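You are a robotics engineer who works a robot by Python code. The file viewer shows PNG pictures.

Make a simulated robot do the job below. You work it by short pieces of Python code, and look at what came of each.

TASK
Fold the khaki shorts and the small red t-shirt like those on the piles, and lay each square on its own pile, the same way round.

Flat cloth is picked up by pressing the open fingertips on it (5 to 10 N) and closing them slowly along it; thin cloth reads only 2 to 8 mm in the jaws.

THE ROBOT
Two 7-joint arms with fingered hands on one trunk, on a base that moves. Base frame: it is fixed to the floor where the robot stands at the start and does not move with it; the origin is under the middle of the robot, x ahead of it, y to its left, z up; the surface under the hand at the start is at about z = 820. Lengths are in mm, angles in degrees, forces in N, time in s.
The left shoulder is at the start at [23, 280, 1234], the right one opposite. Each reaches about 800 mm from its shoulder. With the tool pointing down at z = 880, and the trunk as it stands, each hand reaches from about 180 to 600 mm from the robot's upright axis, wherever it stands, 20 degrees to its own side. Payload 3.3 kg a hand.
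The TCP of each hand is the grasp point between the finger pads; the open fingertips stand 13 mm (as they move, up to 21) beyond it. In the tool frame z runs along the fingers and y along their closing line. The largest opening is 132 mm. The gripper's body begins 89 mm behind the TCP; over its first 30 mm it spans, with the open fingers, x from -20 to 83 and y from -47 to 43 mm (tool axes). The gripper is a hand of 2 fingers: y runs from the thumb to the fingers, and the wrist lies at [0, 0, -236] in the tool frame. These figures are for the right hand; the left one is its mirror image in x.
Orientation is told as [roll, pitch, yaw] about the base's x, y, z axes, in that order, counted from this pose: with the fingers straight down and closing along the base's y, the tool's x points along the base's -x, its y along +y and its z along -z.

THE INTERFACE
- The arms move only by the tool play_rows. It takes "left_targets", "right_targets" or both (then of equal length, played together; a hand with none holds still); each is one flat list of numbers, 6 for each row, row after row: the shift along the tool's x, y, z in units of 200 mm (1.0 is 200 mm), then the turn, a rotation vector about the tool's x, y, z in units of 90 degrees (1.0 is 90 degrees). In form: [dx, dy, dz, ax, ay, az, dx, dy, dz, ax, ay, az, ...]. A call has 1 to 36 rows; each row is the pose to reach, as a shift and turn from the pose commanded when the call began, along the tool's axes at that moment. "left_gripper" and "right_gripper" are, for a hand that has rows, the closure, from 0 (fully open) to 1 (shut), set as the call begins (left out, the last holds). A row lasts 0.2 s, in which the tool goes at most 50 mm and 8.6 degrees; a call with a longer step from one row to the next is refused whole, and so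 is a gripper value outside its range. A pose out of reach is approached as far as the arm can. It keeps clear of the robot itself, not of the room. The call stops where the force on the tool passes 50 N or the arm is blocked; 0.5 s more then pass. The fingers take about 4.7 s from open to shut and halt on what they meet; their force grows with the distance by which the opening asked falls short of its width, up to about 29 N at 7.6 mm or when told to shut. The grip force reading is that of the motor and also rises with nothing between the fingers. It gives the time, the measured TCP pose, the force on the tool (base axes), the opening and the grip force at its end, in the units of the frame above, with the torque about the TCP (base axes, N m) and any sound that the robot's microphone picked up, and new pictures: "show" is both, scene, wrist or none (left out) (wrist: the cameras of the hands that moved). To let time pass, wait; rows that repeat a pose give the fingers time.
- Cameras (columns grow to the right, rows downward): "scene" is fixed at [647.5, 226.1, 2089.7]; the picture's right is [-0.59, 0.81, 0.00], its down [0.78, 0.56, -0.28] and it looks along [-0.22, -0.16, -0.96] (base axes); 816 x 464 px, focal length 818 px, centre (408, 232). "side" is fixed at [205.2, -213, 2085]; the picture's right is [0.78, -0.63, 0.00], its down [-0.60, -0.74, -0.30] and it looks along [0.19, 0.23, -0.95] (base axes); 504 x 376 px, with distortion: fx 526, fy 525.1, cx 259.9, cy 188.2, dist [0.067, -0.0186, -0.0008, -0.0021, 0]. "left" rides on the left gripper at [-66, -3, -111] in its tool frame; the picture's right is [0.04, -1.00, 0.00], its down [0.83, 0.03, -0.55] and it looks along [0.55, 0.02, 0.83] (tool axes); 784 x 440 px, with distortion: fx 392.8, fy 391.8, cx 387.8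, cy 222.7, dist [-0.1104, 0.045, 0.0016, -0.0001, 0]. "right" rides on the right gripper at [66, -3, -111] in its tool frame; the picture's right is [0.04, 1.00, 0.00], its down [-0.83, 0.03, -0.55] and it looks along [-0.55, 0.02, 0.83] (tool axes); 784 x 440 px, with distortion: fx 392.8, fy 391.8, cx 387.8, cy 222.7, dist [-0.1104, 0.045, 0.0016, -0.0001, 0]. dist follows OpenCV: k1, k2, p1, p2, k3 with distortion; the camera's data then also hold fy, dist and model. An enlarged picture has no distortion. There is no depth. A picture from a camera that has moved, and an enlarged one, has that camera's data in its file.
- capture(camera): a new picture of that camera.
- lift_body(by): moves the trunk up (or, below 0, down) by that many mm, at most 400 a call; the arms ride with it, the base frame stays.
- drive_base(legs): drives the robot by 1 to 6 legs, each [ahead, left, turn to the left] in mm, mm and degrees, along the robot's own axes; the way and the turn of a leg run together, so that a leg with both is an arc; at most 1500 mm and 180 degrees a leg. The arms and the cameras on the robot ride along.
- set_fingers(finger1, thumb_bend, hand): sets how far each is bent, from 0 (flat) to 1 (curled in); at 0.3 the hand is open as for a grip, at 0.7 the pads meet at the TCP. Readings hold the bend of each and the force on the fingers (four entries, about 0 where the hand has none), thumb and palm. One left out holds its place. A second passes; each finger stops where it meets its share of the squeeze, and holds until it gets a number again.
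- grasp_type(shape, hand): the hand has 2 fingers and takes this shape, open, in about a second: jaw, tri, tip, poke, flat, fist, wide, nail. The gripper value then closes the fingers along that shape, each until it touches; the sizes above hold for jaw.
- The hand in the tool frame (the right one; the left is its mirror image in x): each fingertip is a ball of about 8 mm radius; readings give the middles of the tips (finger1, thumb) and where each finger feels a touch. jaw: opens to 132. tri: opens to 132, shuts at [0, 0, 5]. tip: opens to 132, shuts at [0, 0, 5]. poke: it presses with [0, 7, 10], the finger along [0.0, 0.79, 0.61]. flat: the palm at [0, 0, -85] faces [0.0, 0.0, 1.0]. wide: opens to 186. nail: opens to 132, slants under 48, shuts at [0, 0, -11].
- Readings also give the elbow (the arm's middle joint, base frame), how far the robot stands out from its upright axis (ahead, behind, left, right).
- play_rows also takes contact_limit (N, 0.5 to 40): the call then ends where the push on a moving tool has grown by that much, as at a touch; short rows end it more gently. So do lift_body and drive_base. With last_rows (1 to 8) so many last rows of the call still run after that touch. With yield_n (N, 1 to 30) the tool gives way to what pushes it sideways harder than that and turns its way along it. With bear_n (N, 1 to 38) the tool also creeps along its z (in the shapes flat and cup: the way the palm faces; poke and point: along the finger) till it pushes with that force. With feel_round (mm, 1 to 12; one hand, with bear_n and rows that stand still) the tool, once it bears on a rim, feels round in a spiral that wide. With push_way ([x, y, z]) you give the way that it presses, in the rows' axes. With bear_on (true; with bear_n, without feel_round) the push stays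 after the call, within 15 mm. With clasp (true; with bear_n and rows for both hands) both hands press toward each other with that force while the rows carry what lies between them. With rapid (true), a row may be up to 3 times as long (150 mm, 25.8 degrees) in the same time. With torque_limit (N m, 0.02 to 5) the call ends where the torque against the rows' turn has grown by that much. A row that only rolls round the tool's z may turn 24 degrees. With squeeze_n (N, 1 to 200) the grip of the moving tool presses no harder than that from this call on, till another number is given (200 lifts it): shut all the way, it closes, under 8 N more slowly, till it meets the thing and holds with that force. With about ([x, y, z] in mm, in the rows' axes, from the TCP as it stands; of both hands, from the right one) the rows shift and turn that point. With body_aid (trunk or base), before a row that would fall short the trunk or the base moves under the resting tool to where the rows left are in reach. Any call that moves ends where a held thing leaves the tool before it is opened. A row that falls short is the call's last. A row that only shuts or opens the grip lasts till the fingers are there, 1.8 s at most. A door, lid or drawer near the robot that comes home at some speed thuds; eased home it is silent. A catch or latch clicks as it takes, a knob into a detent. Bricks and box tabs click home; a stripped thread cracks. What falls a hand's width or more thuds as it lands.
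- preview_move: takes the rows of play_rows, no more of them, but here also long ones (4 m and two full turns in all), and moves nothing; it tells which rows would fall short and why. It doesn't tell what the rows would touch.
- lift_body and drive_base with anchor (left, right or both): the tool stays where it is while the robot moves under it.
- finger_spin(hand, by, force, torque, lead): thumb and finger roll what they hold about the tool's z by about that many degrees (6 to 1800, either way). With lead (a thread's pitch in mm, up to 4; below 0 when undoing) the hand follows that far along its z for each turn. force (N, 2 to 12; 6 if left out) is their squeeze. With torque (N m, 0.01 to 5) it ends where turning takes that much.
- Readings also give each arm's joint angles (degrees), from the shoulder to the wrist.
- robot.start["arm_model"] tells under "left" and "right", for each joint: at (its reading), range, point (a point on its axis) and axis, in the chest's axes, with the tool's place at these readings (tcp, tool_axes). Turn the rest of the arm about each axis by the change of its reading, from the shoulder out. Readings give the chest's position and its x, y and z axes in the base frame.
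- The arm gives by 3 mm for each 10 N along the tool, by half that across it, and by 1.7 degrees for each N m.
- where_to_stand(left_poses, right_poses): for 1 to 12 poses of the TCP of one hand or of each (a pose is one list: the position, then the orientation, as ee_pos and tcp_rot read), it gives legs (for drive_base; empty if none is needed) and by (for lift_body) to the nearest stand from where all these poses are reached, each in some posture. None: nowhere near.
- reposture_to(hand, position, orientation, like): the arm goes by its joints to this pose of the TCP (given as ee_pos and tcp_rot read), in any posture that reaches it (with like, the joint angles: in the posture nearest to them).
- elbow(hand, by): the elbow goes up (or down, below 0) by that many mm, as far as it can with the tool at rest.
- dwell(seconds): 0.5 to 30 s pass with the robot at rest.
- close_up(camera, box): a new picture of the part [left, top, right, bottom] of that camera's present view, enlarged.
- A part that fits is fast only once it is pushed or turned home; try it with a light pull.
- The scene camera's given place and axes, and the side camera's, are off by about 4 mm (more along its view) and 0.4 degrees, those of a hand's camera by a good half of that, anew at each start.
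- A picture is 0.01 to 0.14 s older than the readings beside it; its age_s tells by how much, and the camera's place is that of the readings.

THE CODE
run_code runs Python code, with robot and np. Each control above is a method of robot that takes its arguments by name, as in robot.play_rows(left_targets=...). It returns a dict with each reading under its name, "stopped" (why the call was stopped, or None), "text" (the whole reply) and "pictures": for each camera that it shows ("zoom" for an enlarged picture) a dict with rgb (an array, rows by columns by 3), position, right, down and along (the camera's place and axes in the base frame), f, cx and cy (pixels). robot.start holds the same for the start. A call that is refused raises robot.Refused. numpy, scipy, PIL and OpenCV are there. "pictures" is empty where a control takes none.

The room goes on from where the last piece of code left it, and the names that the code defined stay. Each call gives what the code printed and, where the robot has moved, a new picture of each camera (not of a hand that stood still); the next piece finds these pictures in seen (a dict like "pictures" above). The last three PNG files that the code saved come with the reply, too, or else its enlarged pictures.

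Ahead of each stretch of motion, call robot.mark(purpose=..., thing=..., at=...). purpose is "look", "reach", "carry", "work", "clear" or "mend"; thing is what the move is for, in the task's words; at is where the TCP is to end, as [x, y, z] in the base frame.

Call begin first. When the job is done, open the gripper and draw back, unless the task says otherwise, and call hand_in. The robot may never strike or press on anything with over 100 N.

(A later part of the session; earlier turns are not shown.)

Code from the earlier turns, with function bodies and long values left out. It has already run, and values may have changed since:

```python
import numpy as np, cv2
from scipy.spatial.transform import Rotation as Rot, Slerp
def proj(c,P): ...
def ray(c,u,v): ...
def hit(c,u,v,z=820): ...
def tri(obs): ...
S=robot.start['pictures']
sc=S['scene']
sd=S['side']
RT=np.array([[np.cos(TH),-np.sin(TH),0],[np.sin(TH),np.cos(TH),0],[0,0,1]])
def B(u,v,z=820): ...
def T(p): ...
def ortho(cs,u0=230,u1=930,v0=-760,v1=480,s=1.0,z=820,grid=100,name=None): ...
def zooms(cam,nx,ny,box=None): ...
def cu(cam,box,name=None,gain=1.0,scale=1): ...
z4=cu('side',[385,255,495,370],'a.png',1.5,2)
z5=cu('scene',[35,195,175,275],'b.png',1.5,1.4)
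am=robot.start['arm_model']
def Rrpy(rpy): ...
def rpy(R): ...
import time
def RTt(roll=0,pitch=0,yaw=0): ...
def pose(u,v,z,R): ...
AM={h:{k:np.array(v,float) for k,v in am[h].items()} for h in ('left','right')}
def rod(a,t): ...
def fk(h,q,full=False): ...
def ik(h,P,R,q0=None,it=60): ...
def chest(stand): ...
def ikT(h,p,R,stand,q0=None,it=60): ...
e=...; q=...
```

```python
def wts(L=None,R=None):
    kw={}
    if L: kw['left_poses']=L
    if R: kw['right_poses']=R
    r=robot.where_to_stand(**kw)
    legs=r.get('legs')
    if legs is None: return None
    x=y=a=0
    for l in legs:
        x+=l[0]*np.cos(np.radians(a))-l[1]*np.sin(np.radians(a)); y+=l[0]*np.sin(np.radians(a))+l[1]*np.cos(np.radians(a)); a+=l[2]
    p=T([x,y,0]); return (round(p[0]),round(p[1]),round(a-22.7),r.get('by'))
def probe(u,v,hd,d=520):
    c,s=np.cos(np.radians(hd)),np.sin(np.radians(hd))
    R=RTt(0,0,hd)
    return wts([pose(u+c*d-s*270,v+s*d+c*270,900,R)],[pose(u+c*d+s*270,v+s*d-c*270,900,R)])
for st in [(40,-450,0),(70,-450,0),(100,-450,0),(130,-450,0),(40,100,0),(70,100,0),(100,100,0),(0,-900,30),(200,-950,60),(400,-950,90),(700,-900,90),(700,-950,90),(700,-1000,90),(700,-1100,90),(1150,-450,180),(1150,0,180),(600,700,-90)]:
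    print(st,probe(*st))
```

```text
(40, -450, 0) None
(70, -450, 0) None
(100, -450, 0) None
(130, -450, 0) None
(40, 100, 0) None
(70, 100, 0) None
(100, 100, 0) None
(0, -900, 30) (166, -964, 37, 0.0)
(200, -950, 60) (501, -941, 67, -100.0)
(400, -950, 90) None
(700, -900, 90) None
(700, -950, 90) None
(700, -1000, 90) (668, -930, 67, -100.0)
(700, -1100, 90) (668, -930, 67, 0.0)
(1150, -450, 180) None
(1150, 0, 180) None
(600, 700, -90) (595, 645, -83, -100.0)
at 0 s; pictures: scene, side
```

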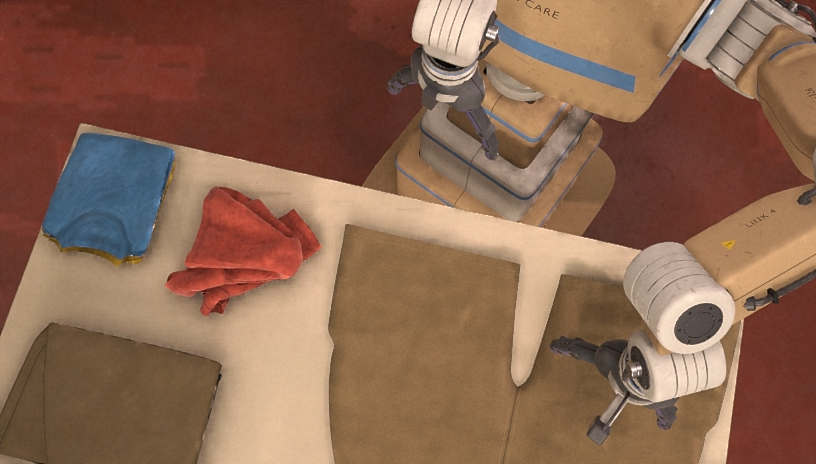

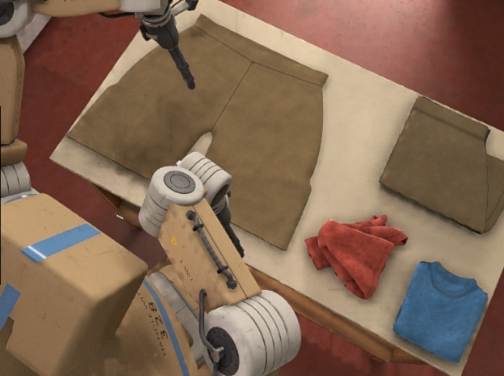

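```python
for st in [(40,-450,0),(70,-450,0),(100,-450,0),(130,-450,0),(40,100,0),(70,100,0),(100,100,0),(0,-900,30),(200,-950,60),(400,-950,90),(700,-900,90),(700,-950,90),(850,-950,90),(700,-1200,90),(400,-1200,90),(100,-1200,90),(-200,-900,0),(-200,-500,0),(-200,0,0),(-200,400,0),(1150,-450,180),(1150,0,180),(1250,-450,180),(600,700,-90),(300,700,-90),(50,600,-45)]:
    print(st,probe(*st,d=470))
```

```text
(40, -450, 0) (23, -335, -8, -100.0)
(70, -450, 0) None
(100, -450, 0) None
(130, -450, 0) None
(40, 100, 0) (29, 69, -8, -100.0)
(70, 100, 0) (29, 69, -8, -100.0)
(100, 100, 0) None
(0, -900, 30) (-24, -640, 37, 0.0)
(200, -950, 60) (501, -941, 67, 0.0)
(400, -950, 90) None
(700, -900, 90) None
(700, -950, 90) (668, -930, 67, -100.0)
(850, -950, 90) (1165, -325, 67, 100.0)
(700, -1200, 90) (472, -1010, 67, 0.0)
(400, -1200, 90) (97, -935, 67, 0.0)
(100, -1200, 90) (-64, -542, 67, 100.0)
(-200, -900, 0) (-24, -640, -23, -100.0)
(-200, -500, 0) (-18, -237, -23, -100.0)
(-200, 0, 0) (0, 0, -23, 100.0)
(-200, 400, 0) (18, 237, -23, 0.0)
(1150, -450, 180) None
(1150, 0, 180) None
(1250, -450, 180) None
(600, 700, -90) (595, 645, -83, 0.0)
(300, 700, -90) (-34, 502, -83, -200.0)
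(50, 600, -45) (-11, 167, -23, -100.0)
at 0 s; pictures: scene, side
```

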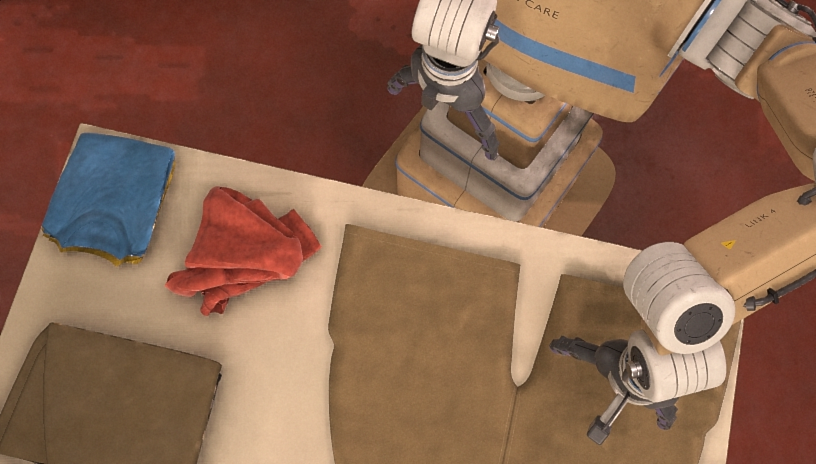

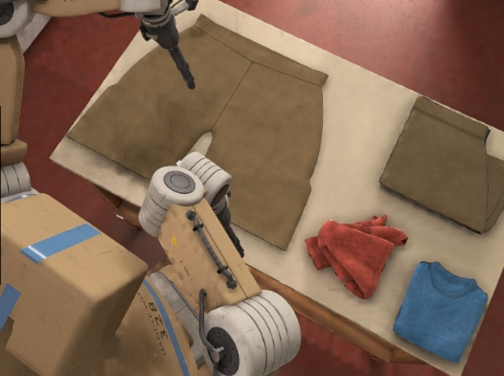

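```python
z1=cu('side',[80,185,220,290],'a.png',2.0,2)
z2=cu('side',[300,290,480,376],'b.png',2.0,2)
z3=cu('right',[80,0,480,200],'c.png',1.6,1.3)
print(T(sd['position']),T(S['right']['position']))
```

```text
[ 107.10682894 -275.68853294 2085.        ] [ 205.92387464  -71.07269416 1256.        ]
at 0 s; pictures: a.png, b.png, c.png
```

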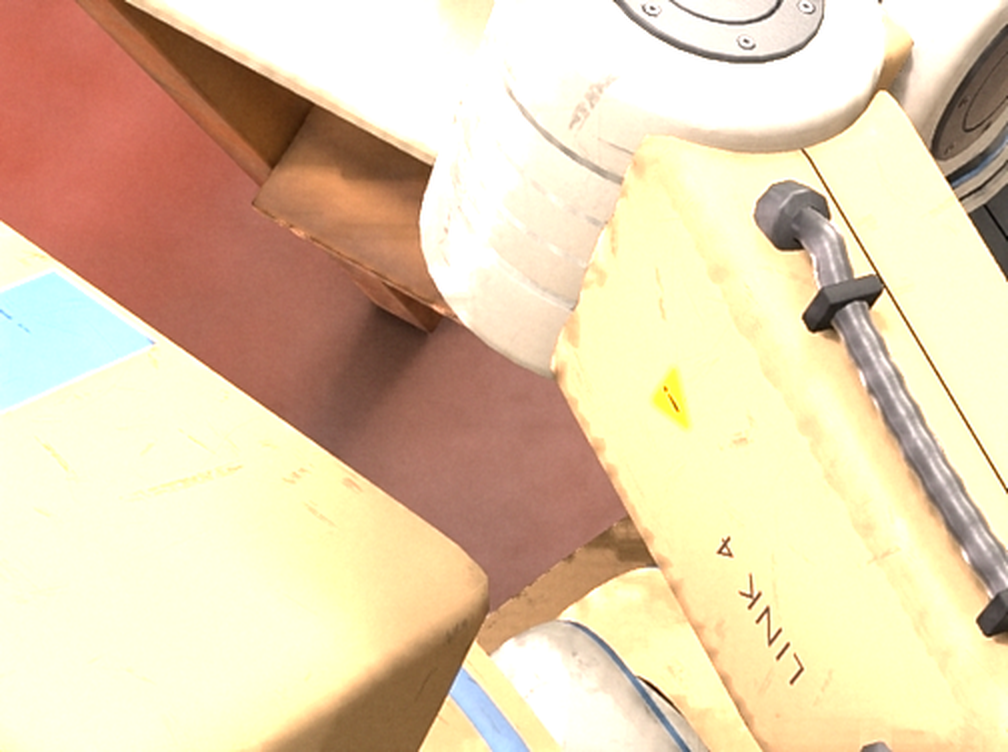

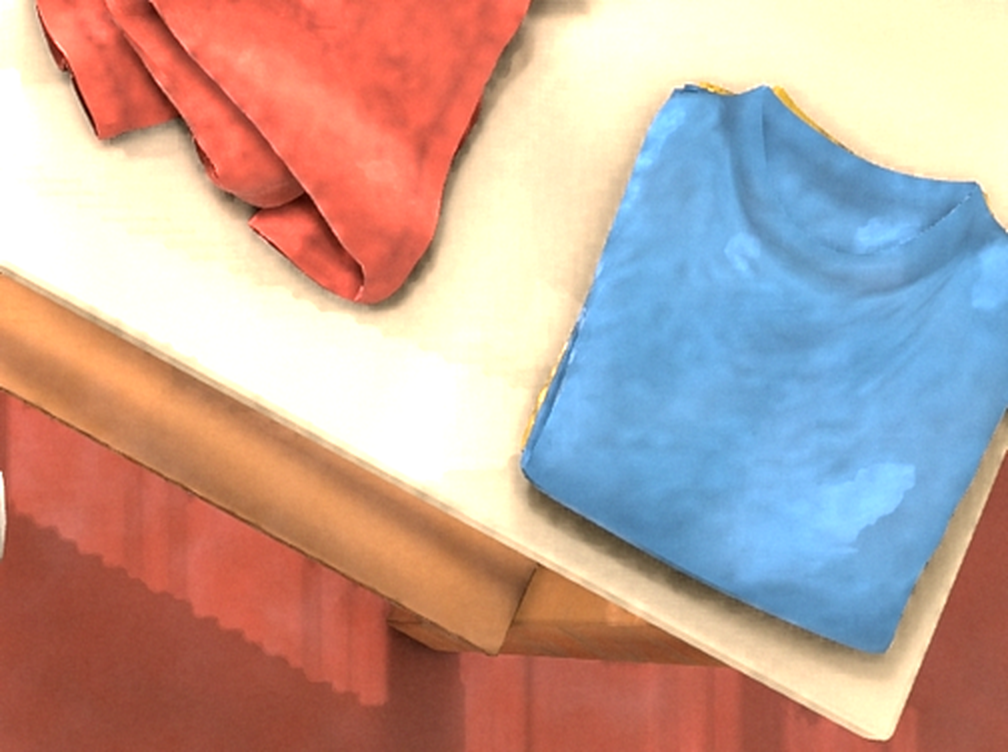

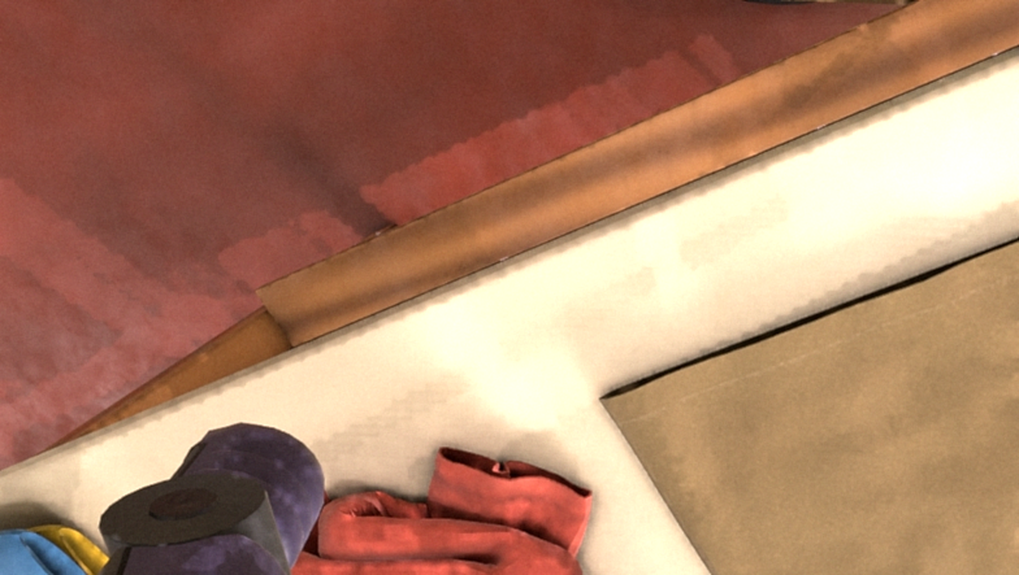

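```python
X,r=tri([(z2,496/2,654/2),(z3,256/1.3,291/1.3)]);print('shelf corner',T(X).round(),r)
print('left shelf corner',T(hit(z1,252/2,205/2,X[2])).round())
print('left foot',T(hit(z1,431/2,331/2,0)).round(),'right foot',T(hit(z2,390/2,620/2,0)).round())
print('base edge',[T(hit(z1,x/2,y/2,150)).round() for x,y in [(490,610),(560,560),(630,518)]],[hit(z1,x/2,y/2,150).round() for x,y in [(490,610),(560,560),(630,518)]])
def probe2(u,v,hd,d=470):
    return probe(u,v,hd,d)
# pile heights
zs=cu('side',[375,85,504,240]); zr=cu('right',[200,300,400,440]); zc=cu('scene',[0,310,240,464])
X,r=tri([(zs,350/2,462/2),(zr,584/1.3,120/1.3),(zc,866/1.3,212/1.3)]);print('shorts pile near-left',T(X).round(),r)
X,r=tri([(zs,532/2,52/2),(zr,839/1.3,447/1.3)]);print('far-left',T(X).round(),r)
X,r=tri([(zs,866/2,206/2),(zr,500/1.3,523/1.3)]);print('far-right',T(X).round(),r)
X,r=tri([(zs,845/2,715/2),(zc,194/1.3,51/1.3)]);print('near-right',T(X).round(),r)
X,r=tri([(z4,481/2,42/2),(z5,690/1.4,525/1.4)]);print('collar L',T(X).round(),r)
X,r=tri([(z4,727/2,154/2),(z5,229/1.4,428/1.4)]);print('collar R',T(X).round(),r)
```

```text
shelf corner [ 277. -632.  374.] [array([-0.3,  0.4]), array([0.2, 0.6])]
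left shelf corner [270. 365. 374.]
left foot [293. 375.   0.] right foot [ 300. -639.    0.]
base edge [array([170., 223., 150.]), array([209., 205., 150.]), array([245., 185., 150.])] [array([ 71., 272., 150.]), array([114., 270., 150.]), array([155., 265., 150.])]
shorts pile near-left [ 607. -342.  851.] [array([1.8, 2.1]), array([-7.3,  4.1]), array([11.9,  6.4])]
far-left [ 870. -329.  843.] [array([0.2, 0.4]), array([0.9, 0.3])]
far-right [ 872. -518.  844.] [array([-0.5, -1.2]), array([-1.7, -0.9])]
near-right [ 604. -611.  861.] [array([ 6.3, -0.1]), array([12.4, -1. ])]
collar L [ 487. -540.  864.] [array([7.4, 0.2]), array([19.9, -1.4])]
collar R [ 490. -629.  869.] [array([7.2, 0.2]), array([19.1, -0.9])]
at 0 s; pictures: 096_zoom.png, 097_zoom.png, 098_zoom.png
```

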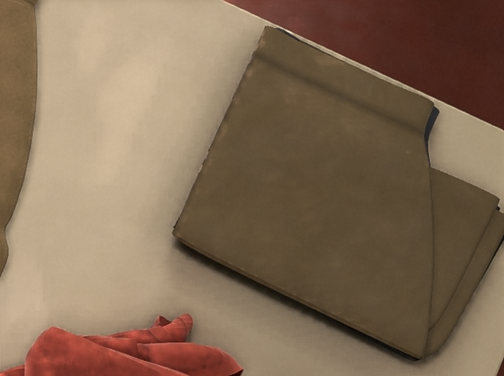

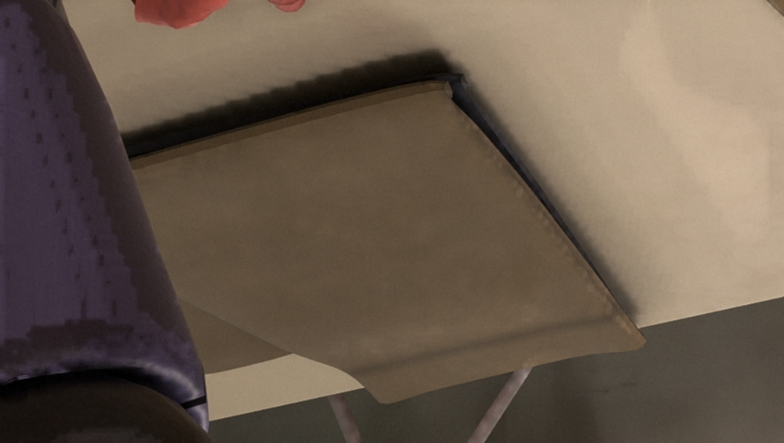

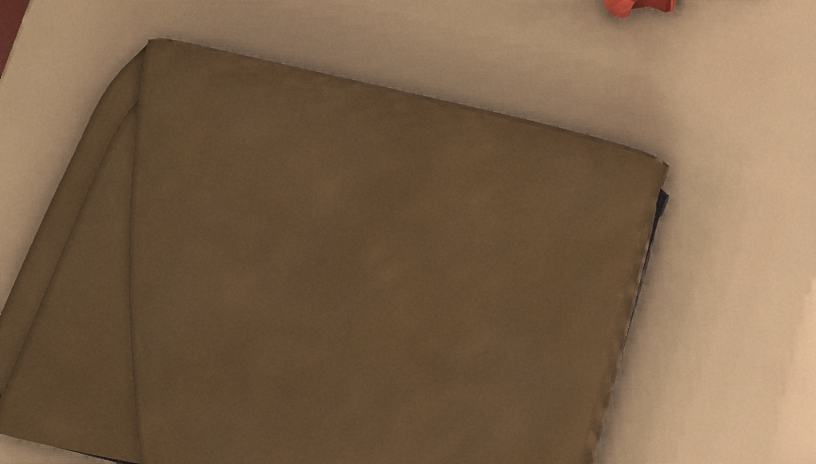

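```python
for z in (0,300,600,800): print(z,'white thing',T(hit(S['left'],143,193,z)).round(),'gas',T(hit(S['left'],285,340,z)).round(),'counter',T(hit(S['left'],385,352,z)).round())
zb=cu('scene',[340,40,660,260])
for z in (400,450,500,550,600):
    print(z,[hit(zb,x/1.3,y/1.3,z).round()[:2].tolist() for x,y in [(405,458),(245,335),(640,510),(800,290),(270,280)]])
def Rt(az,tilt,spin=0):
    # fingers lean by tilt toward azimuth az (table frame); closing line level and square to az when spin=0
    return Rot.from_euler('z',az,degrees=True).as_matrix()@Rrpy([0,-tilt,0])@Rot.from_euler('z',spin,degrees=True).as_matrix()
def feas(h,p,R,stand,seeds=None):
    best=None
    base=AM[h]['at']
    rs=np.random.RandomState(0)
    for k in range(6):
        q0=base if k==0 else np.clip(base+rs.randn(7)*[25,25,25,25,40,30,80],AM[h]['range'][:,0],AM[h]['range'][:,1])
        q,e=ikT(h,p,R,stand,q0,80)
        if best is None or e<best[1]: best=(q,e)
        if e<0.5:break
    return best
for st in [(20,170,40,-130),(20,170,45,-130),(20,150,35,-130)]:
    print(st)
    for az,t in [(0,30),(0,40),(15,30),(15,40),(25,30),(25,40)]:
        q,e=feas('right',[785,280,832],Rt(az,t),st);print('  R',az,t,q.round(),round(e,1))
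    for az,t in [(0,0),(0,15),(0,25)]:
        q,e=feas('left',[370,395,832],Rt(az,t),st);print('  L',az,t,q.round(),round(e,1))
```

```text
0 white thing [ 362. 1248.    0.] gas [-541. 1211.    0.] counter [-818.  816.    0.]
300 white thing [419. 977. 300.] gas [-262.  950.  300.] counter [-471.  652.  300.]
600 white thing [477. 707. 600.] gas [ 17. 688. 600.] counter [-124.  487.  600.]
800 white thing [515. 527. 800.] gas [203. 514. 800.] counter [107. 377. 800.]
400 [[152.0, -9.0], [142.0, -173.0], [79.0, 165.0], [-152.0, 167.0], [92.0, -185.0]]
450 [[166.0, -2.0], [157.0, -161.0], [95.0, 166.0], [-128.0, 169.0], [109.0, -172.0]]
500 [[181.0, 5.0], [172.0, -149.0], [112.0, 168.0], [-105.0, 171.0], [125.0, -160.0]]
550 [[196.0, 11.0], [187.0, -138.0], [129.0, 170.0], [-81.0, 172.0], [141.0, -148.0]]
600 [[210.0, 18.0], [202.0, -126.0], [146.0, 172.0], [-57.0, 174.0], [158.0, -136.0]]
(20, 170, 40, -130)
  R 0 30 [  91.    4. -145.   12.  -54.   26.   69.] 9.1
  R 0 40 [  99.    9. -145.   39.  -50.    5.   83.] 0.2
  R 15 30 [  99.   14. -145.   34.  -44.   21.   64.] 0.3
  R 15 40 [ 104.   21. -141.   56.  -40.   -3.   70.] 0.1
  R 25 30 [ 101.   19. -142.   40.  -39.   20.   54.] 0.1
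  R 25 40 [ 105.   27. -139.   61.  -34.   -3.   58.] 0.1
  L 0 0 [ 105.  -21. -109.   55.  -72.   24. -142.] 20.4
  L 0 15 [ 113.  -16. -118.   78.  -51.   15. -121.] 0.1
  L 0 25 [ 113.   -9. -116.   92.  -48.   -2. -116.] 0.1
(20, 170, 45, -130)
  R 0 30 [ 101.   16. -145.   37.  -53.   17.   78.] 0.1
  R 0 40 [ 104.   20. -142.   55.  -52.   -4.   87.] 0.3
  R 15 30 [ 105.   26. -140.   51.  -46.   10.   65.] 0.3
  R 15 40 [ 107.   31. -139.   67.  -43.  -10.   70.] 0.1
  R 25 30 [ 106.   31. -139.   55.  -42.   10.   54.] 0.3
  R 25 40 [ 108.   38. -137.   71.  -36.   -9.   57.] 0.1
  L 0 0 [ 103.  -21. -104.   57.  -72.   18. -144.] 36.2
  L 0 15 [ 110.  -21. -115.   69.  -56.   16. -129.] 0.3
  L 0 25 [ 112.  -14. -116.   86.  -46.    1. -120.] 0.0
(20, 150, 35, -130)
  R 0 30 [  96.    2. -145.   26.  -46.   19.   78.] 32.1
  R 0 40 [  87.   -6. -145.    6.  -50.   16.   71.] 15.9
  R 15 30 [  95.    4. -145.   25.  -40.   23.   65.] 18.9
  R 15 40 [  95.    4. -145.   30.  -39.   12.   68.] 0.1
  R 25 30 [  89.    2. -145.    7.  -39.   35.   50.] 13.2
  R 25 40 [  98.   12. -142.   40.  -32.    9.   59.] 0.0
  L 0 0 [ 109.  -21. -122.   53.  -68.   36. -138.] 0.8
  L 0 15 [ 114.   -7. -119.   86.  -52.   12. -119.] 0.2
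  L 0 25 [ 113.   -1. -118.   99.  -49.   -5. -114.] 0.0
at 0 s; pictures: 099_zoom.png
```

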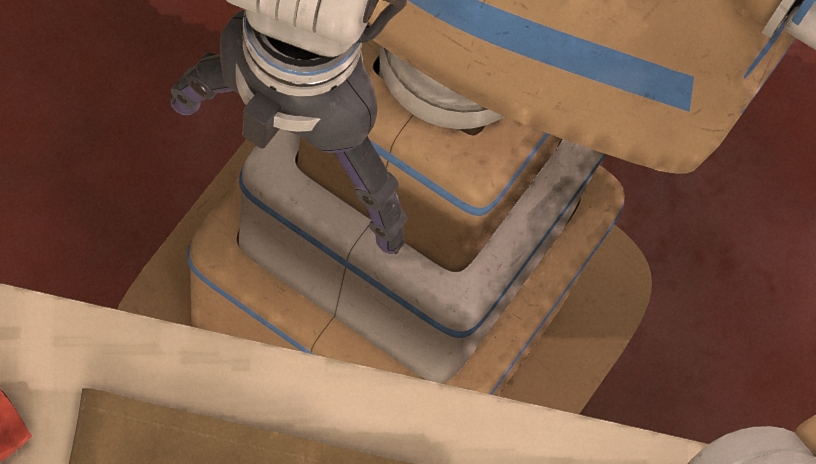

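```python
def marg(h,q):
    r=AM[h]['range'];return min((q-r[:,0]).min(),(r[:,1]-q).min())
for hd in (35,42):
  for V0 in (-270,-320,-370):
    st=(28,V0,hd,-130);print(st)
    o=[]
    for az,t in [(20,40),(35,35),(35,45),(45,45)]:
        q,e=feas('right',[780,-80,840],Rt(az,t),st);o.append((az,t,round(e,1),round(q[3])))
    print('  R',o);o=[]
    for az,t in [(0,20),(0,35),(20,25),(20,40),(-20,25)]:
        q,e=feas('left',[370,-195,840],Rt(az,t),st);o.append((az,t,round(e,1),round(q[1]),round(q[3])))
    print('  L',o)
```

```text
(28, -270, 35, -130)
  R [(20, 40, np.float64(11.0), 7), (35, 35, np.float64(13.2), 6), (35, 45, np.float64(0.1), 38), (45, 45, np.float64(0.2), 37)]
  L [(0, 20, np.float64(17.4), -21, 83), (0, 35, np.float64(6.8), -21, 95), (20, 25, np.float64(36.8), -21, 89), (20, 40, np.float64(44.7), -21, 98), (-20, 25, np.float64(0.2), -21, 93)]
(28, -320, 35, -130)
  R [(20, 40, np.float64(34.9), 24), (35, 35, np.float64(36.2), 22), (35, 45, np.float64(13.9), 21), (45, 45, np.float64(12.2), 20)]
  L [(0, 20, np.float64(0.1), -21, 89), (0, 35, np.float64(0.1), -20, 105), (20, 25, np.float64(11.3), -21, 87), (20, 40, np.float64(20.7), -21, 100), (-20, 25, np.float64(0.0), -13, 98)]
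(28, -370, 35, -130)
  R [(20, 40, np.float64(62.9), 19), (35, 35, np.float64(62.4), 7), (35, 45, np.float64(40.9), 22), (45, 45, np.float64(38.8), 20)]
  L [(0, 20, np.float64(0.0), -13, 94), (0, 35, np.float64(0.1), -10, 109), (20, 25, np.float64(0.0), -20, 94), (20, 40, np.float64(0.2), -21, 103), (-20, 25, np.float64(0.1), -4, 100)]
(28, -270, 42, -130)
  R [(20, 40, np.float64(0.3), 43), (35, 35, np.float64(0.1), 39), (35, 45, np.float64(0.1), 59), (45, 45, np.float64(0.0), 58)]
  L [(0, 20, np.float64(36.6), -21, 83), (0, 35, np.float64(17.8), -21, 92), (20, 25, np.float64(51.8), -21, 88), (20, 40, np.float64(51.4), -21, 95), (-20, 25, np.float64(7.9), -21, 83)]
(28, -320, 42, -130)
  R [(20, 40, np.float64(11.3), 7), (35, 35, np.float64(11.5), 7), (35, 45, np.float64(0.1), 40), (45, 45, np.float64(0.1), 41)]
  L [(0, 20, np.float64(10.3), -21, 79), (0, 35, np.float64(0.1), -21, 98), (20, 25, np.float64(26.4), -21, 85), (20, 40, np.float64(27.0), -21, 95), (-20, 25, np.float64(0.3), -19, 90)]
(28, -370, 42, -130)
  R [(20, 40, np.float64(36.7), 23), (35, 35, np.float64(35.4), 23), (35, 45, np.float64(13.9), 5), (45, 45, np.float64(10.5), 5)]
  L [(0, 20, np.float64(0.1), -20, 85), (0, 35, np.float64(0.0), -14, 102), (20, 25, np.float64(2.7), -21, 80), (20, 40, np.float64(3.0), -21, 95), (-20, 25, np.float64(0.0), -11, 92)]
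at 0 s; pictures: none, as the robot has not moved
```

```python
last=robot.start
def upd(r):
    global last; last=r; return r
def cur(h): return T(last[h+'_ee_pos']), RT.T@Rrpy(last[h+'_tcp_rot'])
def stand():
    x,y,a=last['robot x, y, heading']; p=T([x,y,0]); return (p[0],p[1],a-22.7,last['chest position'][2]-1233.6)
def state():
    print('t',last['time_s'],'stop',last['stopped'],'stand',np.round(stand(),1))
    for h in ('left','right'):
        p,R=cur(h)
        print(' ',h,p.round(1),'z',R[:,2].round(2),'y',R[:,1].round(2),'F',T(last[h+'_contact_force']).round(1),'gap',last[h+'_finger_gap'],'grip',last[h+'_finger_force'],'tips',last[h+'_fingertips'],'q',np.round(last[h+'_joint angles']))
from scipy.interpolate import PchipInterpolator
def plan(ways,step=42,astep=7.5,n=None,ease=True):
    # ways: {hand:[(p,R),...]} with equal counts; returns {hand:[(p,R) per row]}
    K=len(next(iter(ways.values())))
    W={}
    for h,w in ways.items():
        p0,R0=cur(h); L=[(p0,R0)]
        for p,R in w: L.append((np.array(p,float) if p is not None else L[-1][0],R if R is not None else L[-1][1]))
        W[h]=L
    d=[max(max(np.linalg.norm(W[h][i+1][0]-W[h][i][0])/step,np.degrees(Rot.from_matrix(W[h][i+1][1]@W[h][i][1].T).magnitude())/astep) for h in W)+1e-3 for i in range(K)]
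    s=np.r_[0,np.cumsum(d)]
    N=n or int(np.ceil(s[-1]))+(1 if ease else 0)
    while True:
        v=np.ones(N)
        if ease and N>2: v[0]=v[-1]=0.55
        t=np.cumsum(v)/v.sum()*s[-1]; t[-1]=s[-1]
        out={};ok=True
        for h,L in W.items():
            P=PchipInterpolator(s,np.array([x[0] for x in L]))(t)
            Rs=Slerp(s,Rot.from_matrix(np.array([x[1] for x in L])))(t).as_matrix()
            out[h]=list(zip(P,Rs))
            seq=[L[0]]+out[h]
            for a,b in zip(seq,seq[1:]):
                if np.linalg.norm(a[0]-b[0])>49 or np.degrees(Rot.from_matrix(b[1]@a[1].T).magnitude())>8.4: ok=False
        if ok: return out
        N+=1
def torows(h,seq):
    p0,R0=cur(h);r=[]
    for p,R in seq: r+=list(R0.T@(p-p0)/200)+list(Rot.from_matrix(R0.T@R).as_rotvec()/(np.pi/2))
    return [float(x) for x in r]
def play(pl,gl=None,gr=None,**kw):
    N=len(next(iter(pl.values())))
    parts=int(np.ceil(N/36));m=int(np.ceil(N/parts))
    for i in range(0,N,m):
        a={h+'_targets':torows(h,s[i:i+m]) for h,s in pl.items()}
        if gl is not None:a['left_gripper']=gl
        if gr is not None:a['right_gripper']=gr
        r=upd(robot.play_rows(**a,**kw))
        if r['stopped']: break
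    return r
def prev(pl):
    N=len(next(iter(pl.values())));k=int(np.ceil(N/36))
    print(N,'rows:',robot.preview_move(**{h+'_targets':torows(h,s[::-1][::k][::-1]) for h,s in pl.items()})['text'])
def mark(purpose,thing,p): robot.mark(purpose=purpose,thing=thing,at=[float(round(x)) for x in B(*p)])
def legs_to(u,v,hd,turn_first=True):
    u0,v0,h0,_=stand(); dh=hd-h0; a=np.radians(hd if turn_first else h0); du,dv=u-u0,v-v0
    tr=[float(du*np.cos(a)+dv*np.sin(a)),float(-du*np.sin(a)+dv*np.cos(a)),0.]
    if abs(dh)<0.3: return [tr]
    return [[0.,0.,float(dh)],tr] if turn_first else [tr,[0.,0.,float(dh)]]
hd=40
for st,W,H in [((25,130,hd,-130),([795,261,832],Rt(15,38,180)),([360,374,832],Rt(-5,20))),
               ((25,130,hd,-130),([795,235,900],Rt(20,38,180)),([360,290,990],Rt(-10,20))),
               ((25,-130,hd,-130),([795,-25,880],Rt(25,40,180)),([360,30,990],Rt(-10,20))),
               ((25,-220,hd,-130),([795,-25,880],Rt(25,42,180)),([360,-60,990],Rt(-10,20))),
               ((25,-220,hd,-130),([795,-35,840],Rt(28,44,180)),([360,-150,840],Rt(-25,28))),
               ((25,-250,hd,-130),([795,-35,840],Rt(28,44,180)),([360,-150,840],Rt(-25,28))),
               ((25,-250,hd,-80),([795,-35,840],Rt(28,44,180)),([360,-150,840],Rt(-25,28)))]:
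    q,e=feas('right',*W,st);q2,e2=feas('left',*H,st);print(st,q.round(),round(e,1),q2.round(),round(e2,1))
```

```text
(25, 130, 40, -130) [ 101.   14. -145.   43.  -39.    8. -109.] 0.0 [ 113.   -6. -117.   91.  -48.    5. -124.] 0.0
(25, 130, 40, -130) [ 114.   23. -145.   58.  -40.    8. -115.] 0.0 [ 135.  -13. -105.   85.  -53.   29. -120.] 0.1
(25, -130, 40, -130) [ 113.   26. -145.   63.  -34.    3. -119.] 0.1 [ 135.  -13. -105.   85.  -53.   29. -120.] 0.1
(25, -220, 40, -130) [ 101.    8. -145.   33.  -36.   14. -117.] 0.1 [ 135.  -13. -105.   85.  -53.   29. -120.] 0.1
(25, -220, 40, -130) [ 100.   14. -145.   43.  -28.    5. -117.] 0.2 [ 111.  -21. -107.   93.  -47.   -4. -128.] 0.1
(25, -250, 40, -130) [  92.    5. -145.   22.  -30.   15. -120.] 0.2 [ 113.  -17. -112.   96.  -41.   -3. -129.] 0.0
(25, -250, 40, -80) [ 71.   4. -17.  12.  -3. -38. 114.] 0.4 [ 105.  -19. -116.   93.  -39.   -8. -133.] 0.0
at 0 s; pictures: none, as the robot has not moved
```

```python
SH='khaki shorts'
mark('reach',SH,[795,261,835])
upd(robot.drive_base(legs=legs_to(25,130,40))); print(last['stopped'],np.round(stand(),1))
upd(robot.lift_body(by=-130)); state()
RW=Rt(15,38,180); RH=Rt(-5,20)
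pl=plan({'right':[([775,255,895],RW)],'left':[([352,374,895],RH)]})
prev(pl)
```

```text
None [ 28.9 130.9  40.1   0. ]
t 6.7 stop None stand [  28.7  130.8   40.1 -129.9]
  left [118.2 685.8 982.1] z [-0. -0. -1.] y [-0.64  0.77 -0.  ] F [ 0.   0.  -0.2] gap 132.0 grip 0.1 tips [[-0.4, 74.2, 4.4], [-0.1, -75.5, 5.3]] q [ 140.   34. -131.   84.  -84.   38. -142.]
  right [ 232.   326.4 1015.1] z [-0. -0. -1.] y [-0.64  0.77 -0.  ] F [0.  0.  0.3] gap 132.0 grip 0.1 tips [[-0.2, 74.1, 4.4], [0.2, -73.0, 5.2]] q [138. -12. -89.  86. -84.  44. 100.]
22 rows: every row is in reach
left fingertips at the last pose, as now bent (base frame): [[160.0, 550.0, 891.0], [205.0, 408.0, 891.0]]
right fingertips at the last pose, as now bent (base frame): [[665.0, 477.0, 892.0], [574.0, 594.0, 891.0]]
at 7 s; pictures: scene, right, left, side
```

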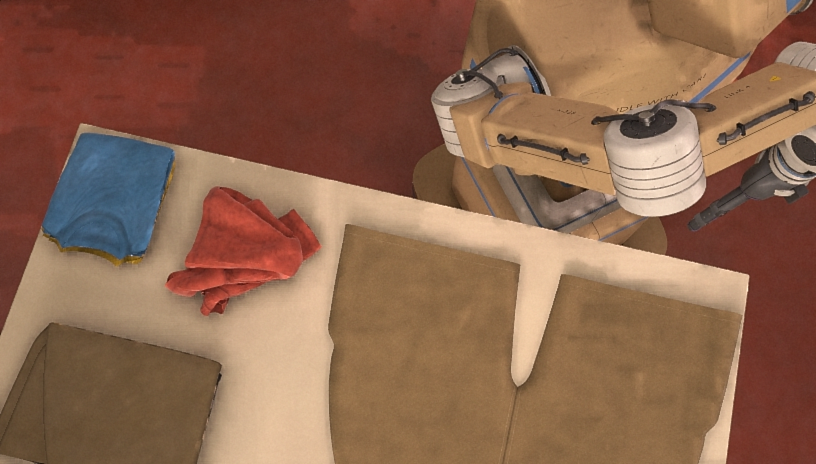

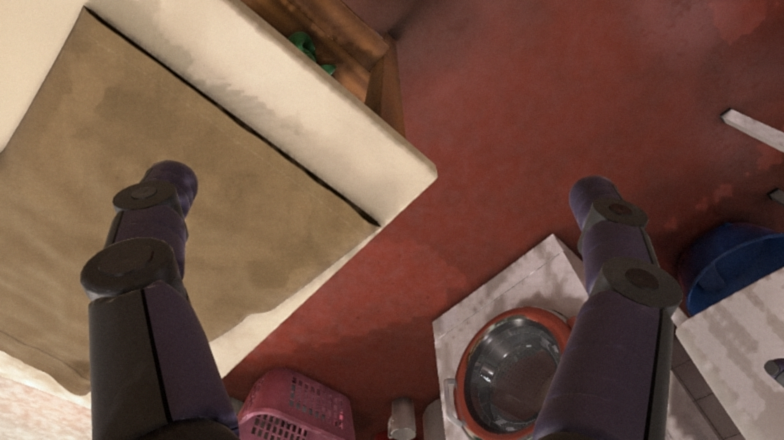

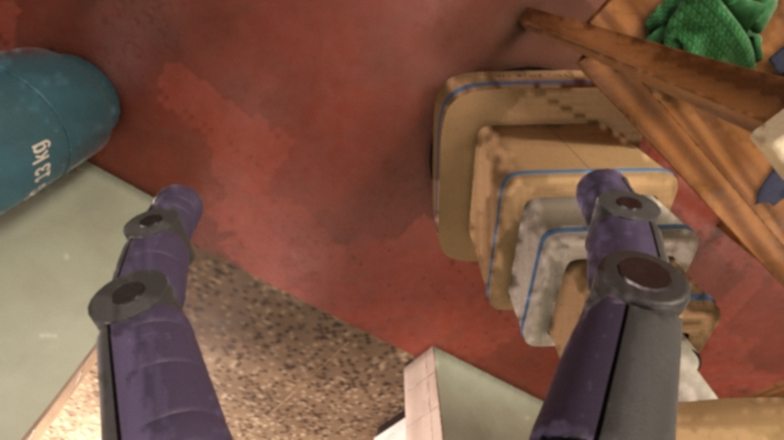

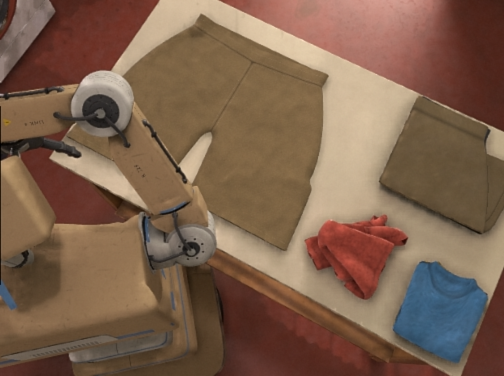

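```python
def rel(p):
    u,v,h,_=stand();a=np.radians(h);d=T(p)[:2]-[u,v];return np.round([d[0]*np.cos(a)+d[1]*np.sin(a),-d[0]*np.sin(a)+d[1]*np.cos(a)])
print('base outline',[rel(hit(seen['left'],x,y,130)) for x,y in [(520,70),(470,72),(442,85),(432,130),(435,200)]])
print('leg foot',rel(hit(seen['left'],522,20,0)),T(hit(seen['left'],522,20,0)))
X,r=tri([(seen['right'],380,227),(seen['scene'],741,313),(sd,68,134)]);print(T(X).round(),r, T(hit(seen['right'],380,227,822)).round())
REF=dict(seen)
play(pl,gl=0.66,gr=0.66,show='wrist'); state()
```

```text
base outline [array([279.,  54.]), array([277., 174.]), array([248., 241.]), array([134., 263.]), array([-75., 251.])]
leg foot [377.  22.] [303.48077615 390.47509984   0.        ]
[343. 414. 824.] [array([-2.1,  3.3]), array([0.7, 1.3]), array([-0.3,  2.1])] [340. 414. 822.]
t 12.3 stop None stand [  28.8  130.7   40.  -129.4]
  left [351.4 372.4 895.7] z [ 0.34 -0.02 -0.94] y [0.08 1.   0.  ] F [-0.1 -0.2  0.1] gap 43.9 grip 0.0 tips [[0.2, 31.0, 4.8], [0.3, -31.4, 4.5]] q [ 125.   -3. -111.   99.  -52.   11. -119.]
  right [774.7 253.8 895.4] z [ 0.6   0.16 -0.79] y [ 0.26 -0.97  0.  ] F [-0.1 -0.1  0. ] gap 46.5 grip 0.1 tips [[0.1, 29.8, 4.5], [-1.0, -30.3, 3.4]] q [ 112.   26. -123.   62.  -58.   -8. -117.]
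at 12 s; pictures: scene, right, left, side
```

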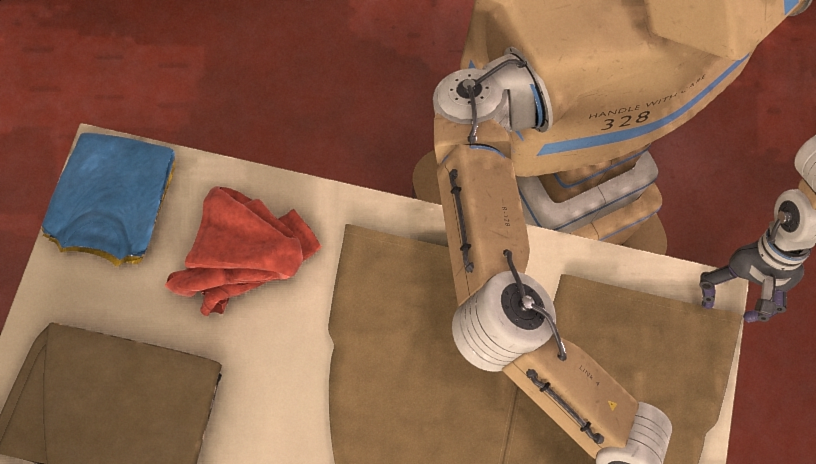

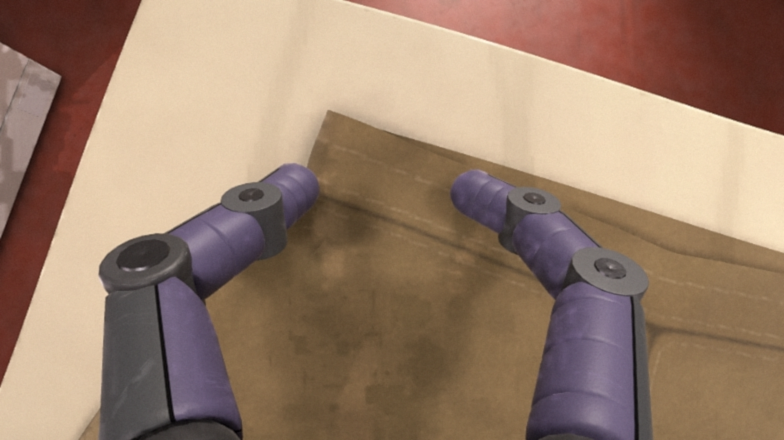

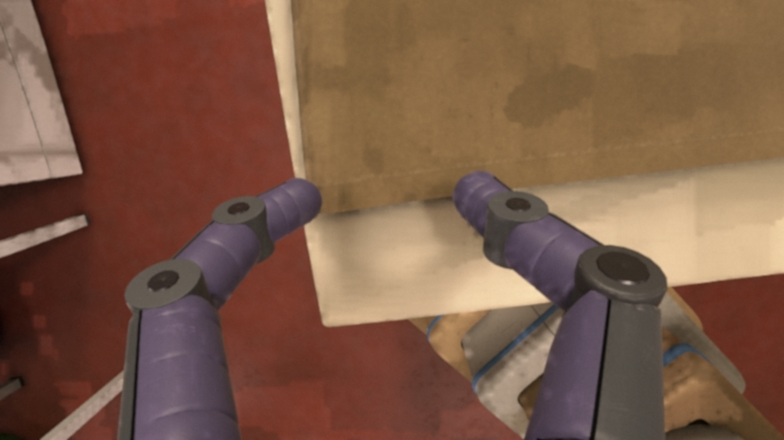

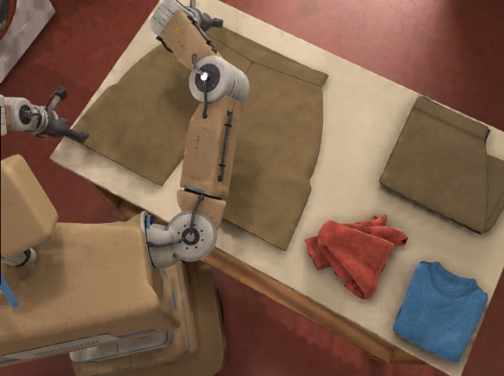

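```python
def H_(c,u,v,z=823): return T(hit(c,u,v,z)).round(1)
print('waist corner',H_(seen['right'],329,110),H_(seen['right'],308,165),'seam',H_(seen['right'],654,350))
print('hem',H_(seen['left'],325,214),H_(seen['left'],450,197),'side',H_(seen['left'],305,150),H_(seen['left'],293,20),'table corner',H_(seen['left'],324,325,820))
```

```text
waist corner [822.4 298.4 823. ] [790.8 299.7 823. ] seam [750.2  95.2 823. ]
hem [337.3 409.4 823. ] [338.6 343.9 823. ] side [371.4 414.4 823. ] [434.1 410.5 823. ] table corner [272.2 421.2 820. ]
at 12 s; pictures: none, as the robot has not moved
```

```python
mark('reach',SH,[792,261,834])
play(plan({'right':[([789,260,840],RW)],'left':[([357,375,840],RH)]},step=25))
state()
def hold(hs,n): return {h:[cur(h)]*n for h in hs}
play(hold(['left','right'],5),bear_n=7,show='wrist'); state(); print(last['text'])
```

```text
t 13.5 stop None stand [  28.7  130.8   40.1 -129.8]
  left [357.2 374.3 839.6] z [ 0.34 -0.03 -0.94] y [ 0.09  1.   -0.  ] F [-0.2  0.1  0.4] gap 43.9 grip 0.0 tips [[0.2, 31.0, 4.8], [0.3, -31.4, 4.5]] q [ 118.   -5. -116.   97.  -49.    4. -121.]
  right [789.2 260.2 839.6] z [ 0.6   0.16 -0.79] y [ 0.26 -0.97  0.  ] F [ 0.  -0.4  0.1] gap 46.5 grip 0.1 tips [[0.1, 29.8, 4.5], [-1.0, -30.3, 3.4]] q [ 102.   24. -120.   53.  -52.  -10. -122.]
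t 15.0 stop None stand [  28.7  130.8   40.1 -129.7]
  left [359.5 374.8 835.4] z [ 0.34 -0.04 -0.94] y [ 0.09  1.   -0.  ] F [-1.3  0.2  6.2] gap 44.9 grip 0.0 tips [[0.2, 31.0, 4.8], [0.3, -31.4, 4.5]] q [ 117.   -5. -116.   96.  -48.    4. -122.]
  right [793.7 261.7 834.7] z [ 0.6   0.16 -0.79] y [ 0.26 -0.97  0.  ] F [-2.1 -0.8  4.1] gap 44.6 grip 0.0 tips [[0.1, 29.8, 4.5], [-0.3, -30.4, 4.8]] q [ 101.   22. -121.   49.  -51.   -8. -123.]
time_s: 15.0
left_ee_pos: [187.0, 484.5, 835.4]
left_tcp_rot: [-0.3, -20.1, 17.5]
left_contact_force: [-1.3, -0.3, 6.2]
left_mean force: [-0.86, -0.02, 3.44]
left_torque: [-0.02, 0.04, -0.01]
left_finger_gap: 44.9
left_finger_force: 0.0
left_shape: jaw
left_bend: [0.57, 0.56]
left_finger forces: [0.4, 0.0, 0.0, 0.0, 0.0, 0.1]
left_fingertips: [[0.2, 31.0, 4.8], [0.3, -31.4, 4.5]]
left_touch: [[4.9, 29.4, 14.4], -]
left_joint angles: [117.0, -5.1, -116.1, 95.6, -48.2, 3.9, -121.9]
left_elbow: [-92.0, 504.0, 1207.9]
right_ee_pos: [631.2, 547.7, 834.7]
right_tcp_rot: [0.0, 38.2, -142.4]
right_contact_force: [-1.6, -1.5, 4.1]
right_mean force: [-0.6, -0.83, 1.66]
right_torque: [-0.03, -0.02, -0.01]
right_finger_gap: 44.6
right_finger_force: 0.0
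right_shape: jaw
right_bend: [0.57, 0.57]
right_finger forces: [0.1, 0.0, 0.0, 0.0, 0.0, 0.0]
right_fingertips: [[0.1, 29.8, 4.5], [-0.3, -30.4, 4.8]]
right_joint angles: [101.0, 22.1, -121.1, 49.1, -50.9, -8.3, -123.2]
right_elbow: [442.0, 239.0, 1126.0]
left joints allow a turn about the tool's z of: [60.0, -310.0]
right joints allow a turn about the tool's z of: [360.0, -60.0]
trunk travel left (down, up): [-385.0, 376.0]
robot x, y, heading: [-24.0, 131.7, 62.8]
stands out: [700.0, 310.0, 340.0, 440.0]
chest position: [-18.5, 145.6, 1103.9]
chest axes: [[0.4585, 0.8865, -0.0619], [-0.8882, 0.4594, 0.0007], [0.029, 0.0546, 0.9981]]
at 15 s; pictures: scene, right, left, side
```

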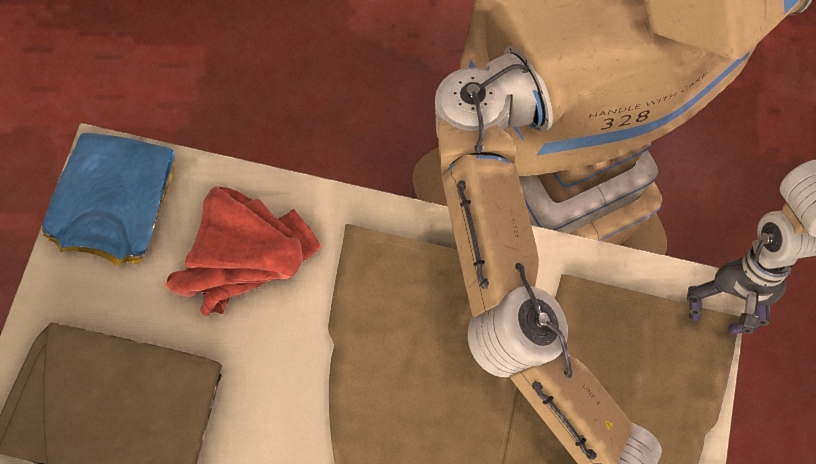

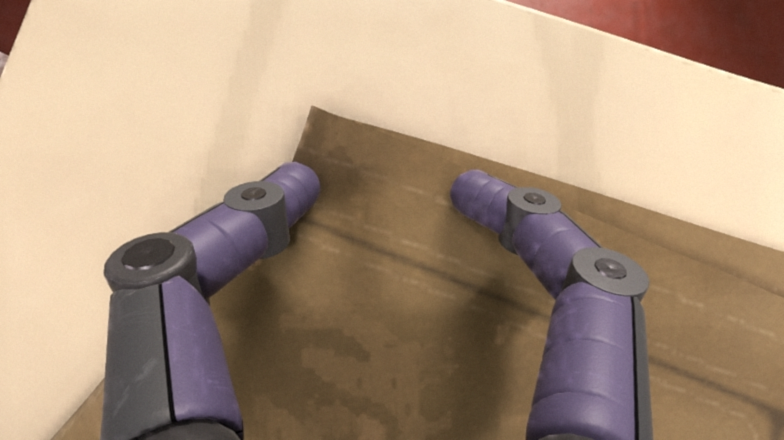

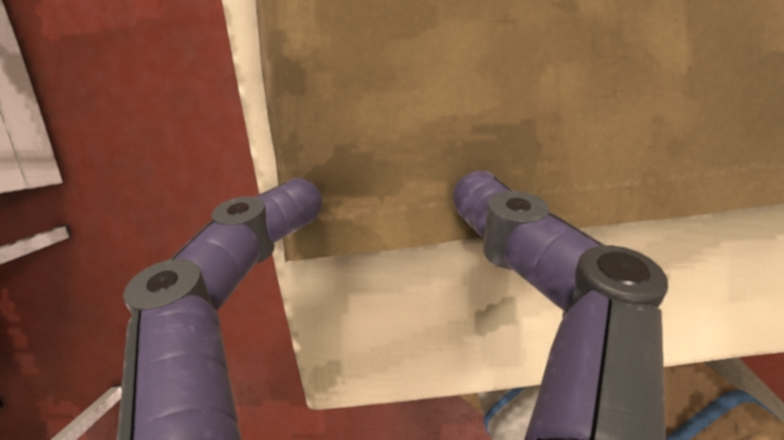

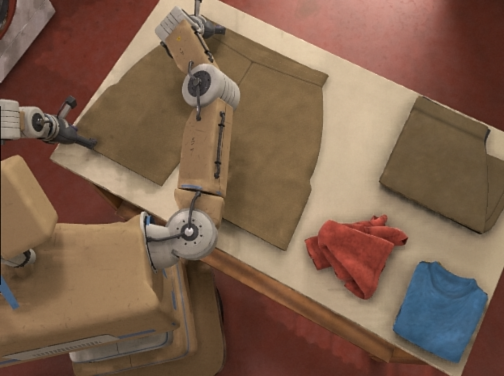

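```python
mark('work',SH,[795,240,835])
def pinch(shifts,bear=7,n=8,extra=3,**kw):
    pl={}
    for h,d in shifts.items():
        p,R=cur(h); d=np.array(d,float)
        pl[h]=[(p+d*min(1,(i+1)/n),R) for i in range(n+extra)]
    return play(pl,gl=1.0 if 'left' in shifts else None,gr=1.0 if 'right' in shifts else None,bear_n=bear,**kw)
pinch({'left':-20*cur('left')[1][:,1],'right':20*cur('right')[1][:,1]}); state()
pL,pR=cur('left')[0],cur('right')[0]
play(plan({'left':[(pL+[0,-8,35],None)],'right':[(pR+[0,-8,30],None)]},step=14),show='wrist'); state()
```

```text
t 17.7 stop None stand [  28.8  130.7   40.1 -129.8]
  left [359.4 353.9 835.2] z [ 0.34 -0.04 -0.94] y [ 0.09  1.   -0.  ] F [ 1.9 -0.5  6.1] gap 5.6 grip 28.9 tips [[-0.3, 11.2, 3.9], [0.1, -6.5, 3.8]] q [ 117.   -8. -115.   96.  -49.    3. -119.]
  right [799.8 242.6 834. ] z [ 0.59  0.16 -0.79] y [ 0.26 -0.97 -0.  ] F [-1.8  0.   5.5] gap 9.2 grip 28.8 tips [[0.2, 4.0, 3.3], [-0.8, -16.4, 3.8]] q [ 102.   26. -121.   52.  -50.   -9. -124.]
t 18.9 stop None stand [  28.7  130.8   40.1 -129.9]
  left [357.8 346.8 868.3] z [ 0.34 -0.04 -0.94] y [ 0.09  1.   -0.  ] F [ 1.2 -0.2 -0.4] gap 5.6 grip 28.8 tips [[-0.3, 11.2, 3.9], [0.1, -6.5, 3.8]] q [ 121.   -7. -111.   97.  -52.    7. -117.]
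  right [799.7 234.1 862.2] z [ 0.59  0.16 -0.79] y [ 0.26 -0.97 -0.  ] F [-1.6 -0.3 -0.3] gap 8.6 grip 29.0 tips [[0.2, 4.0, 3.3], [0.5, -13.8, 3.3]] q [ 106.   28. -121.   56.  -53.   -8. -124.]
at 19 s; pictures: scene, right, left, side
```

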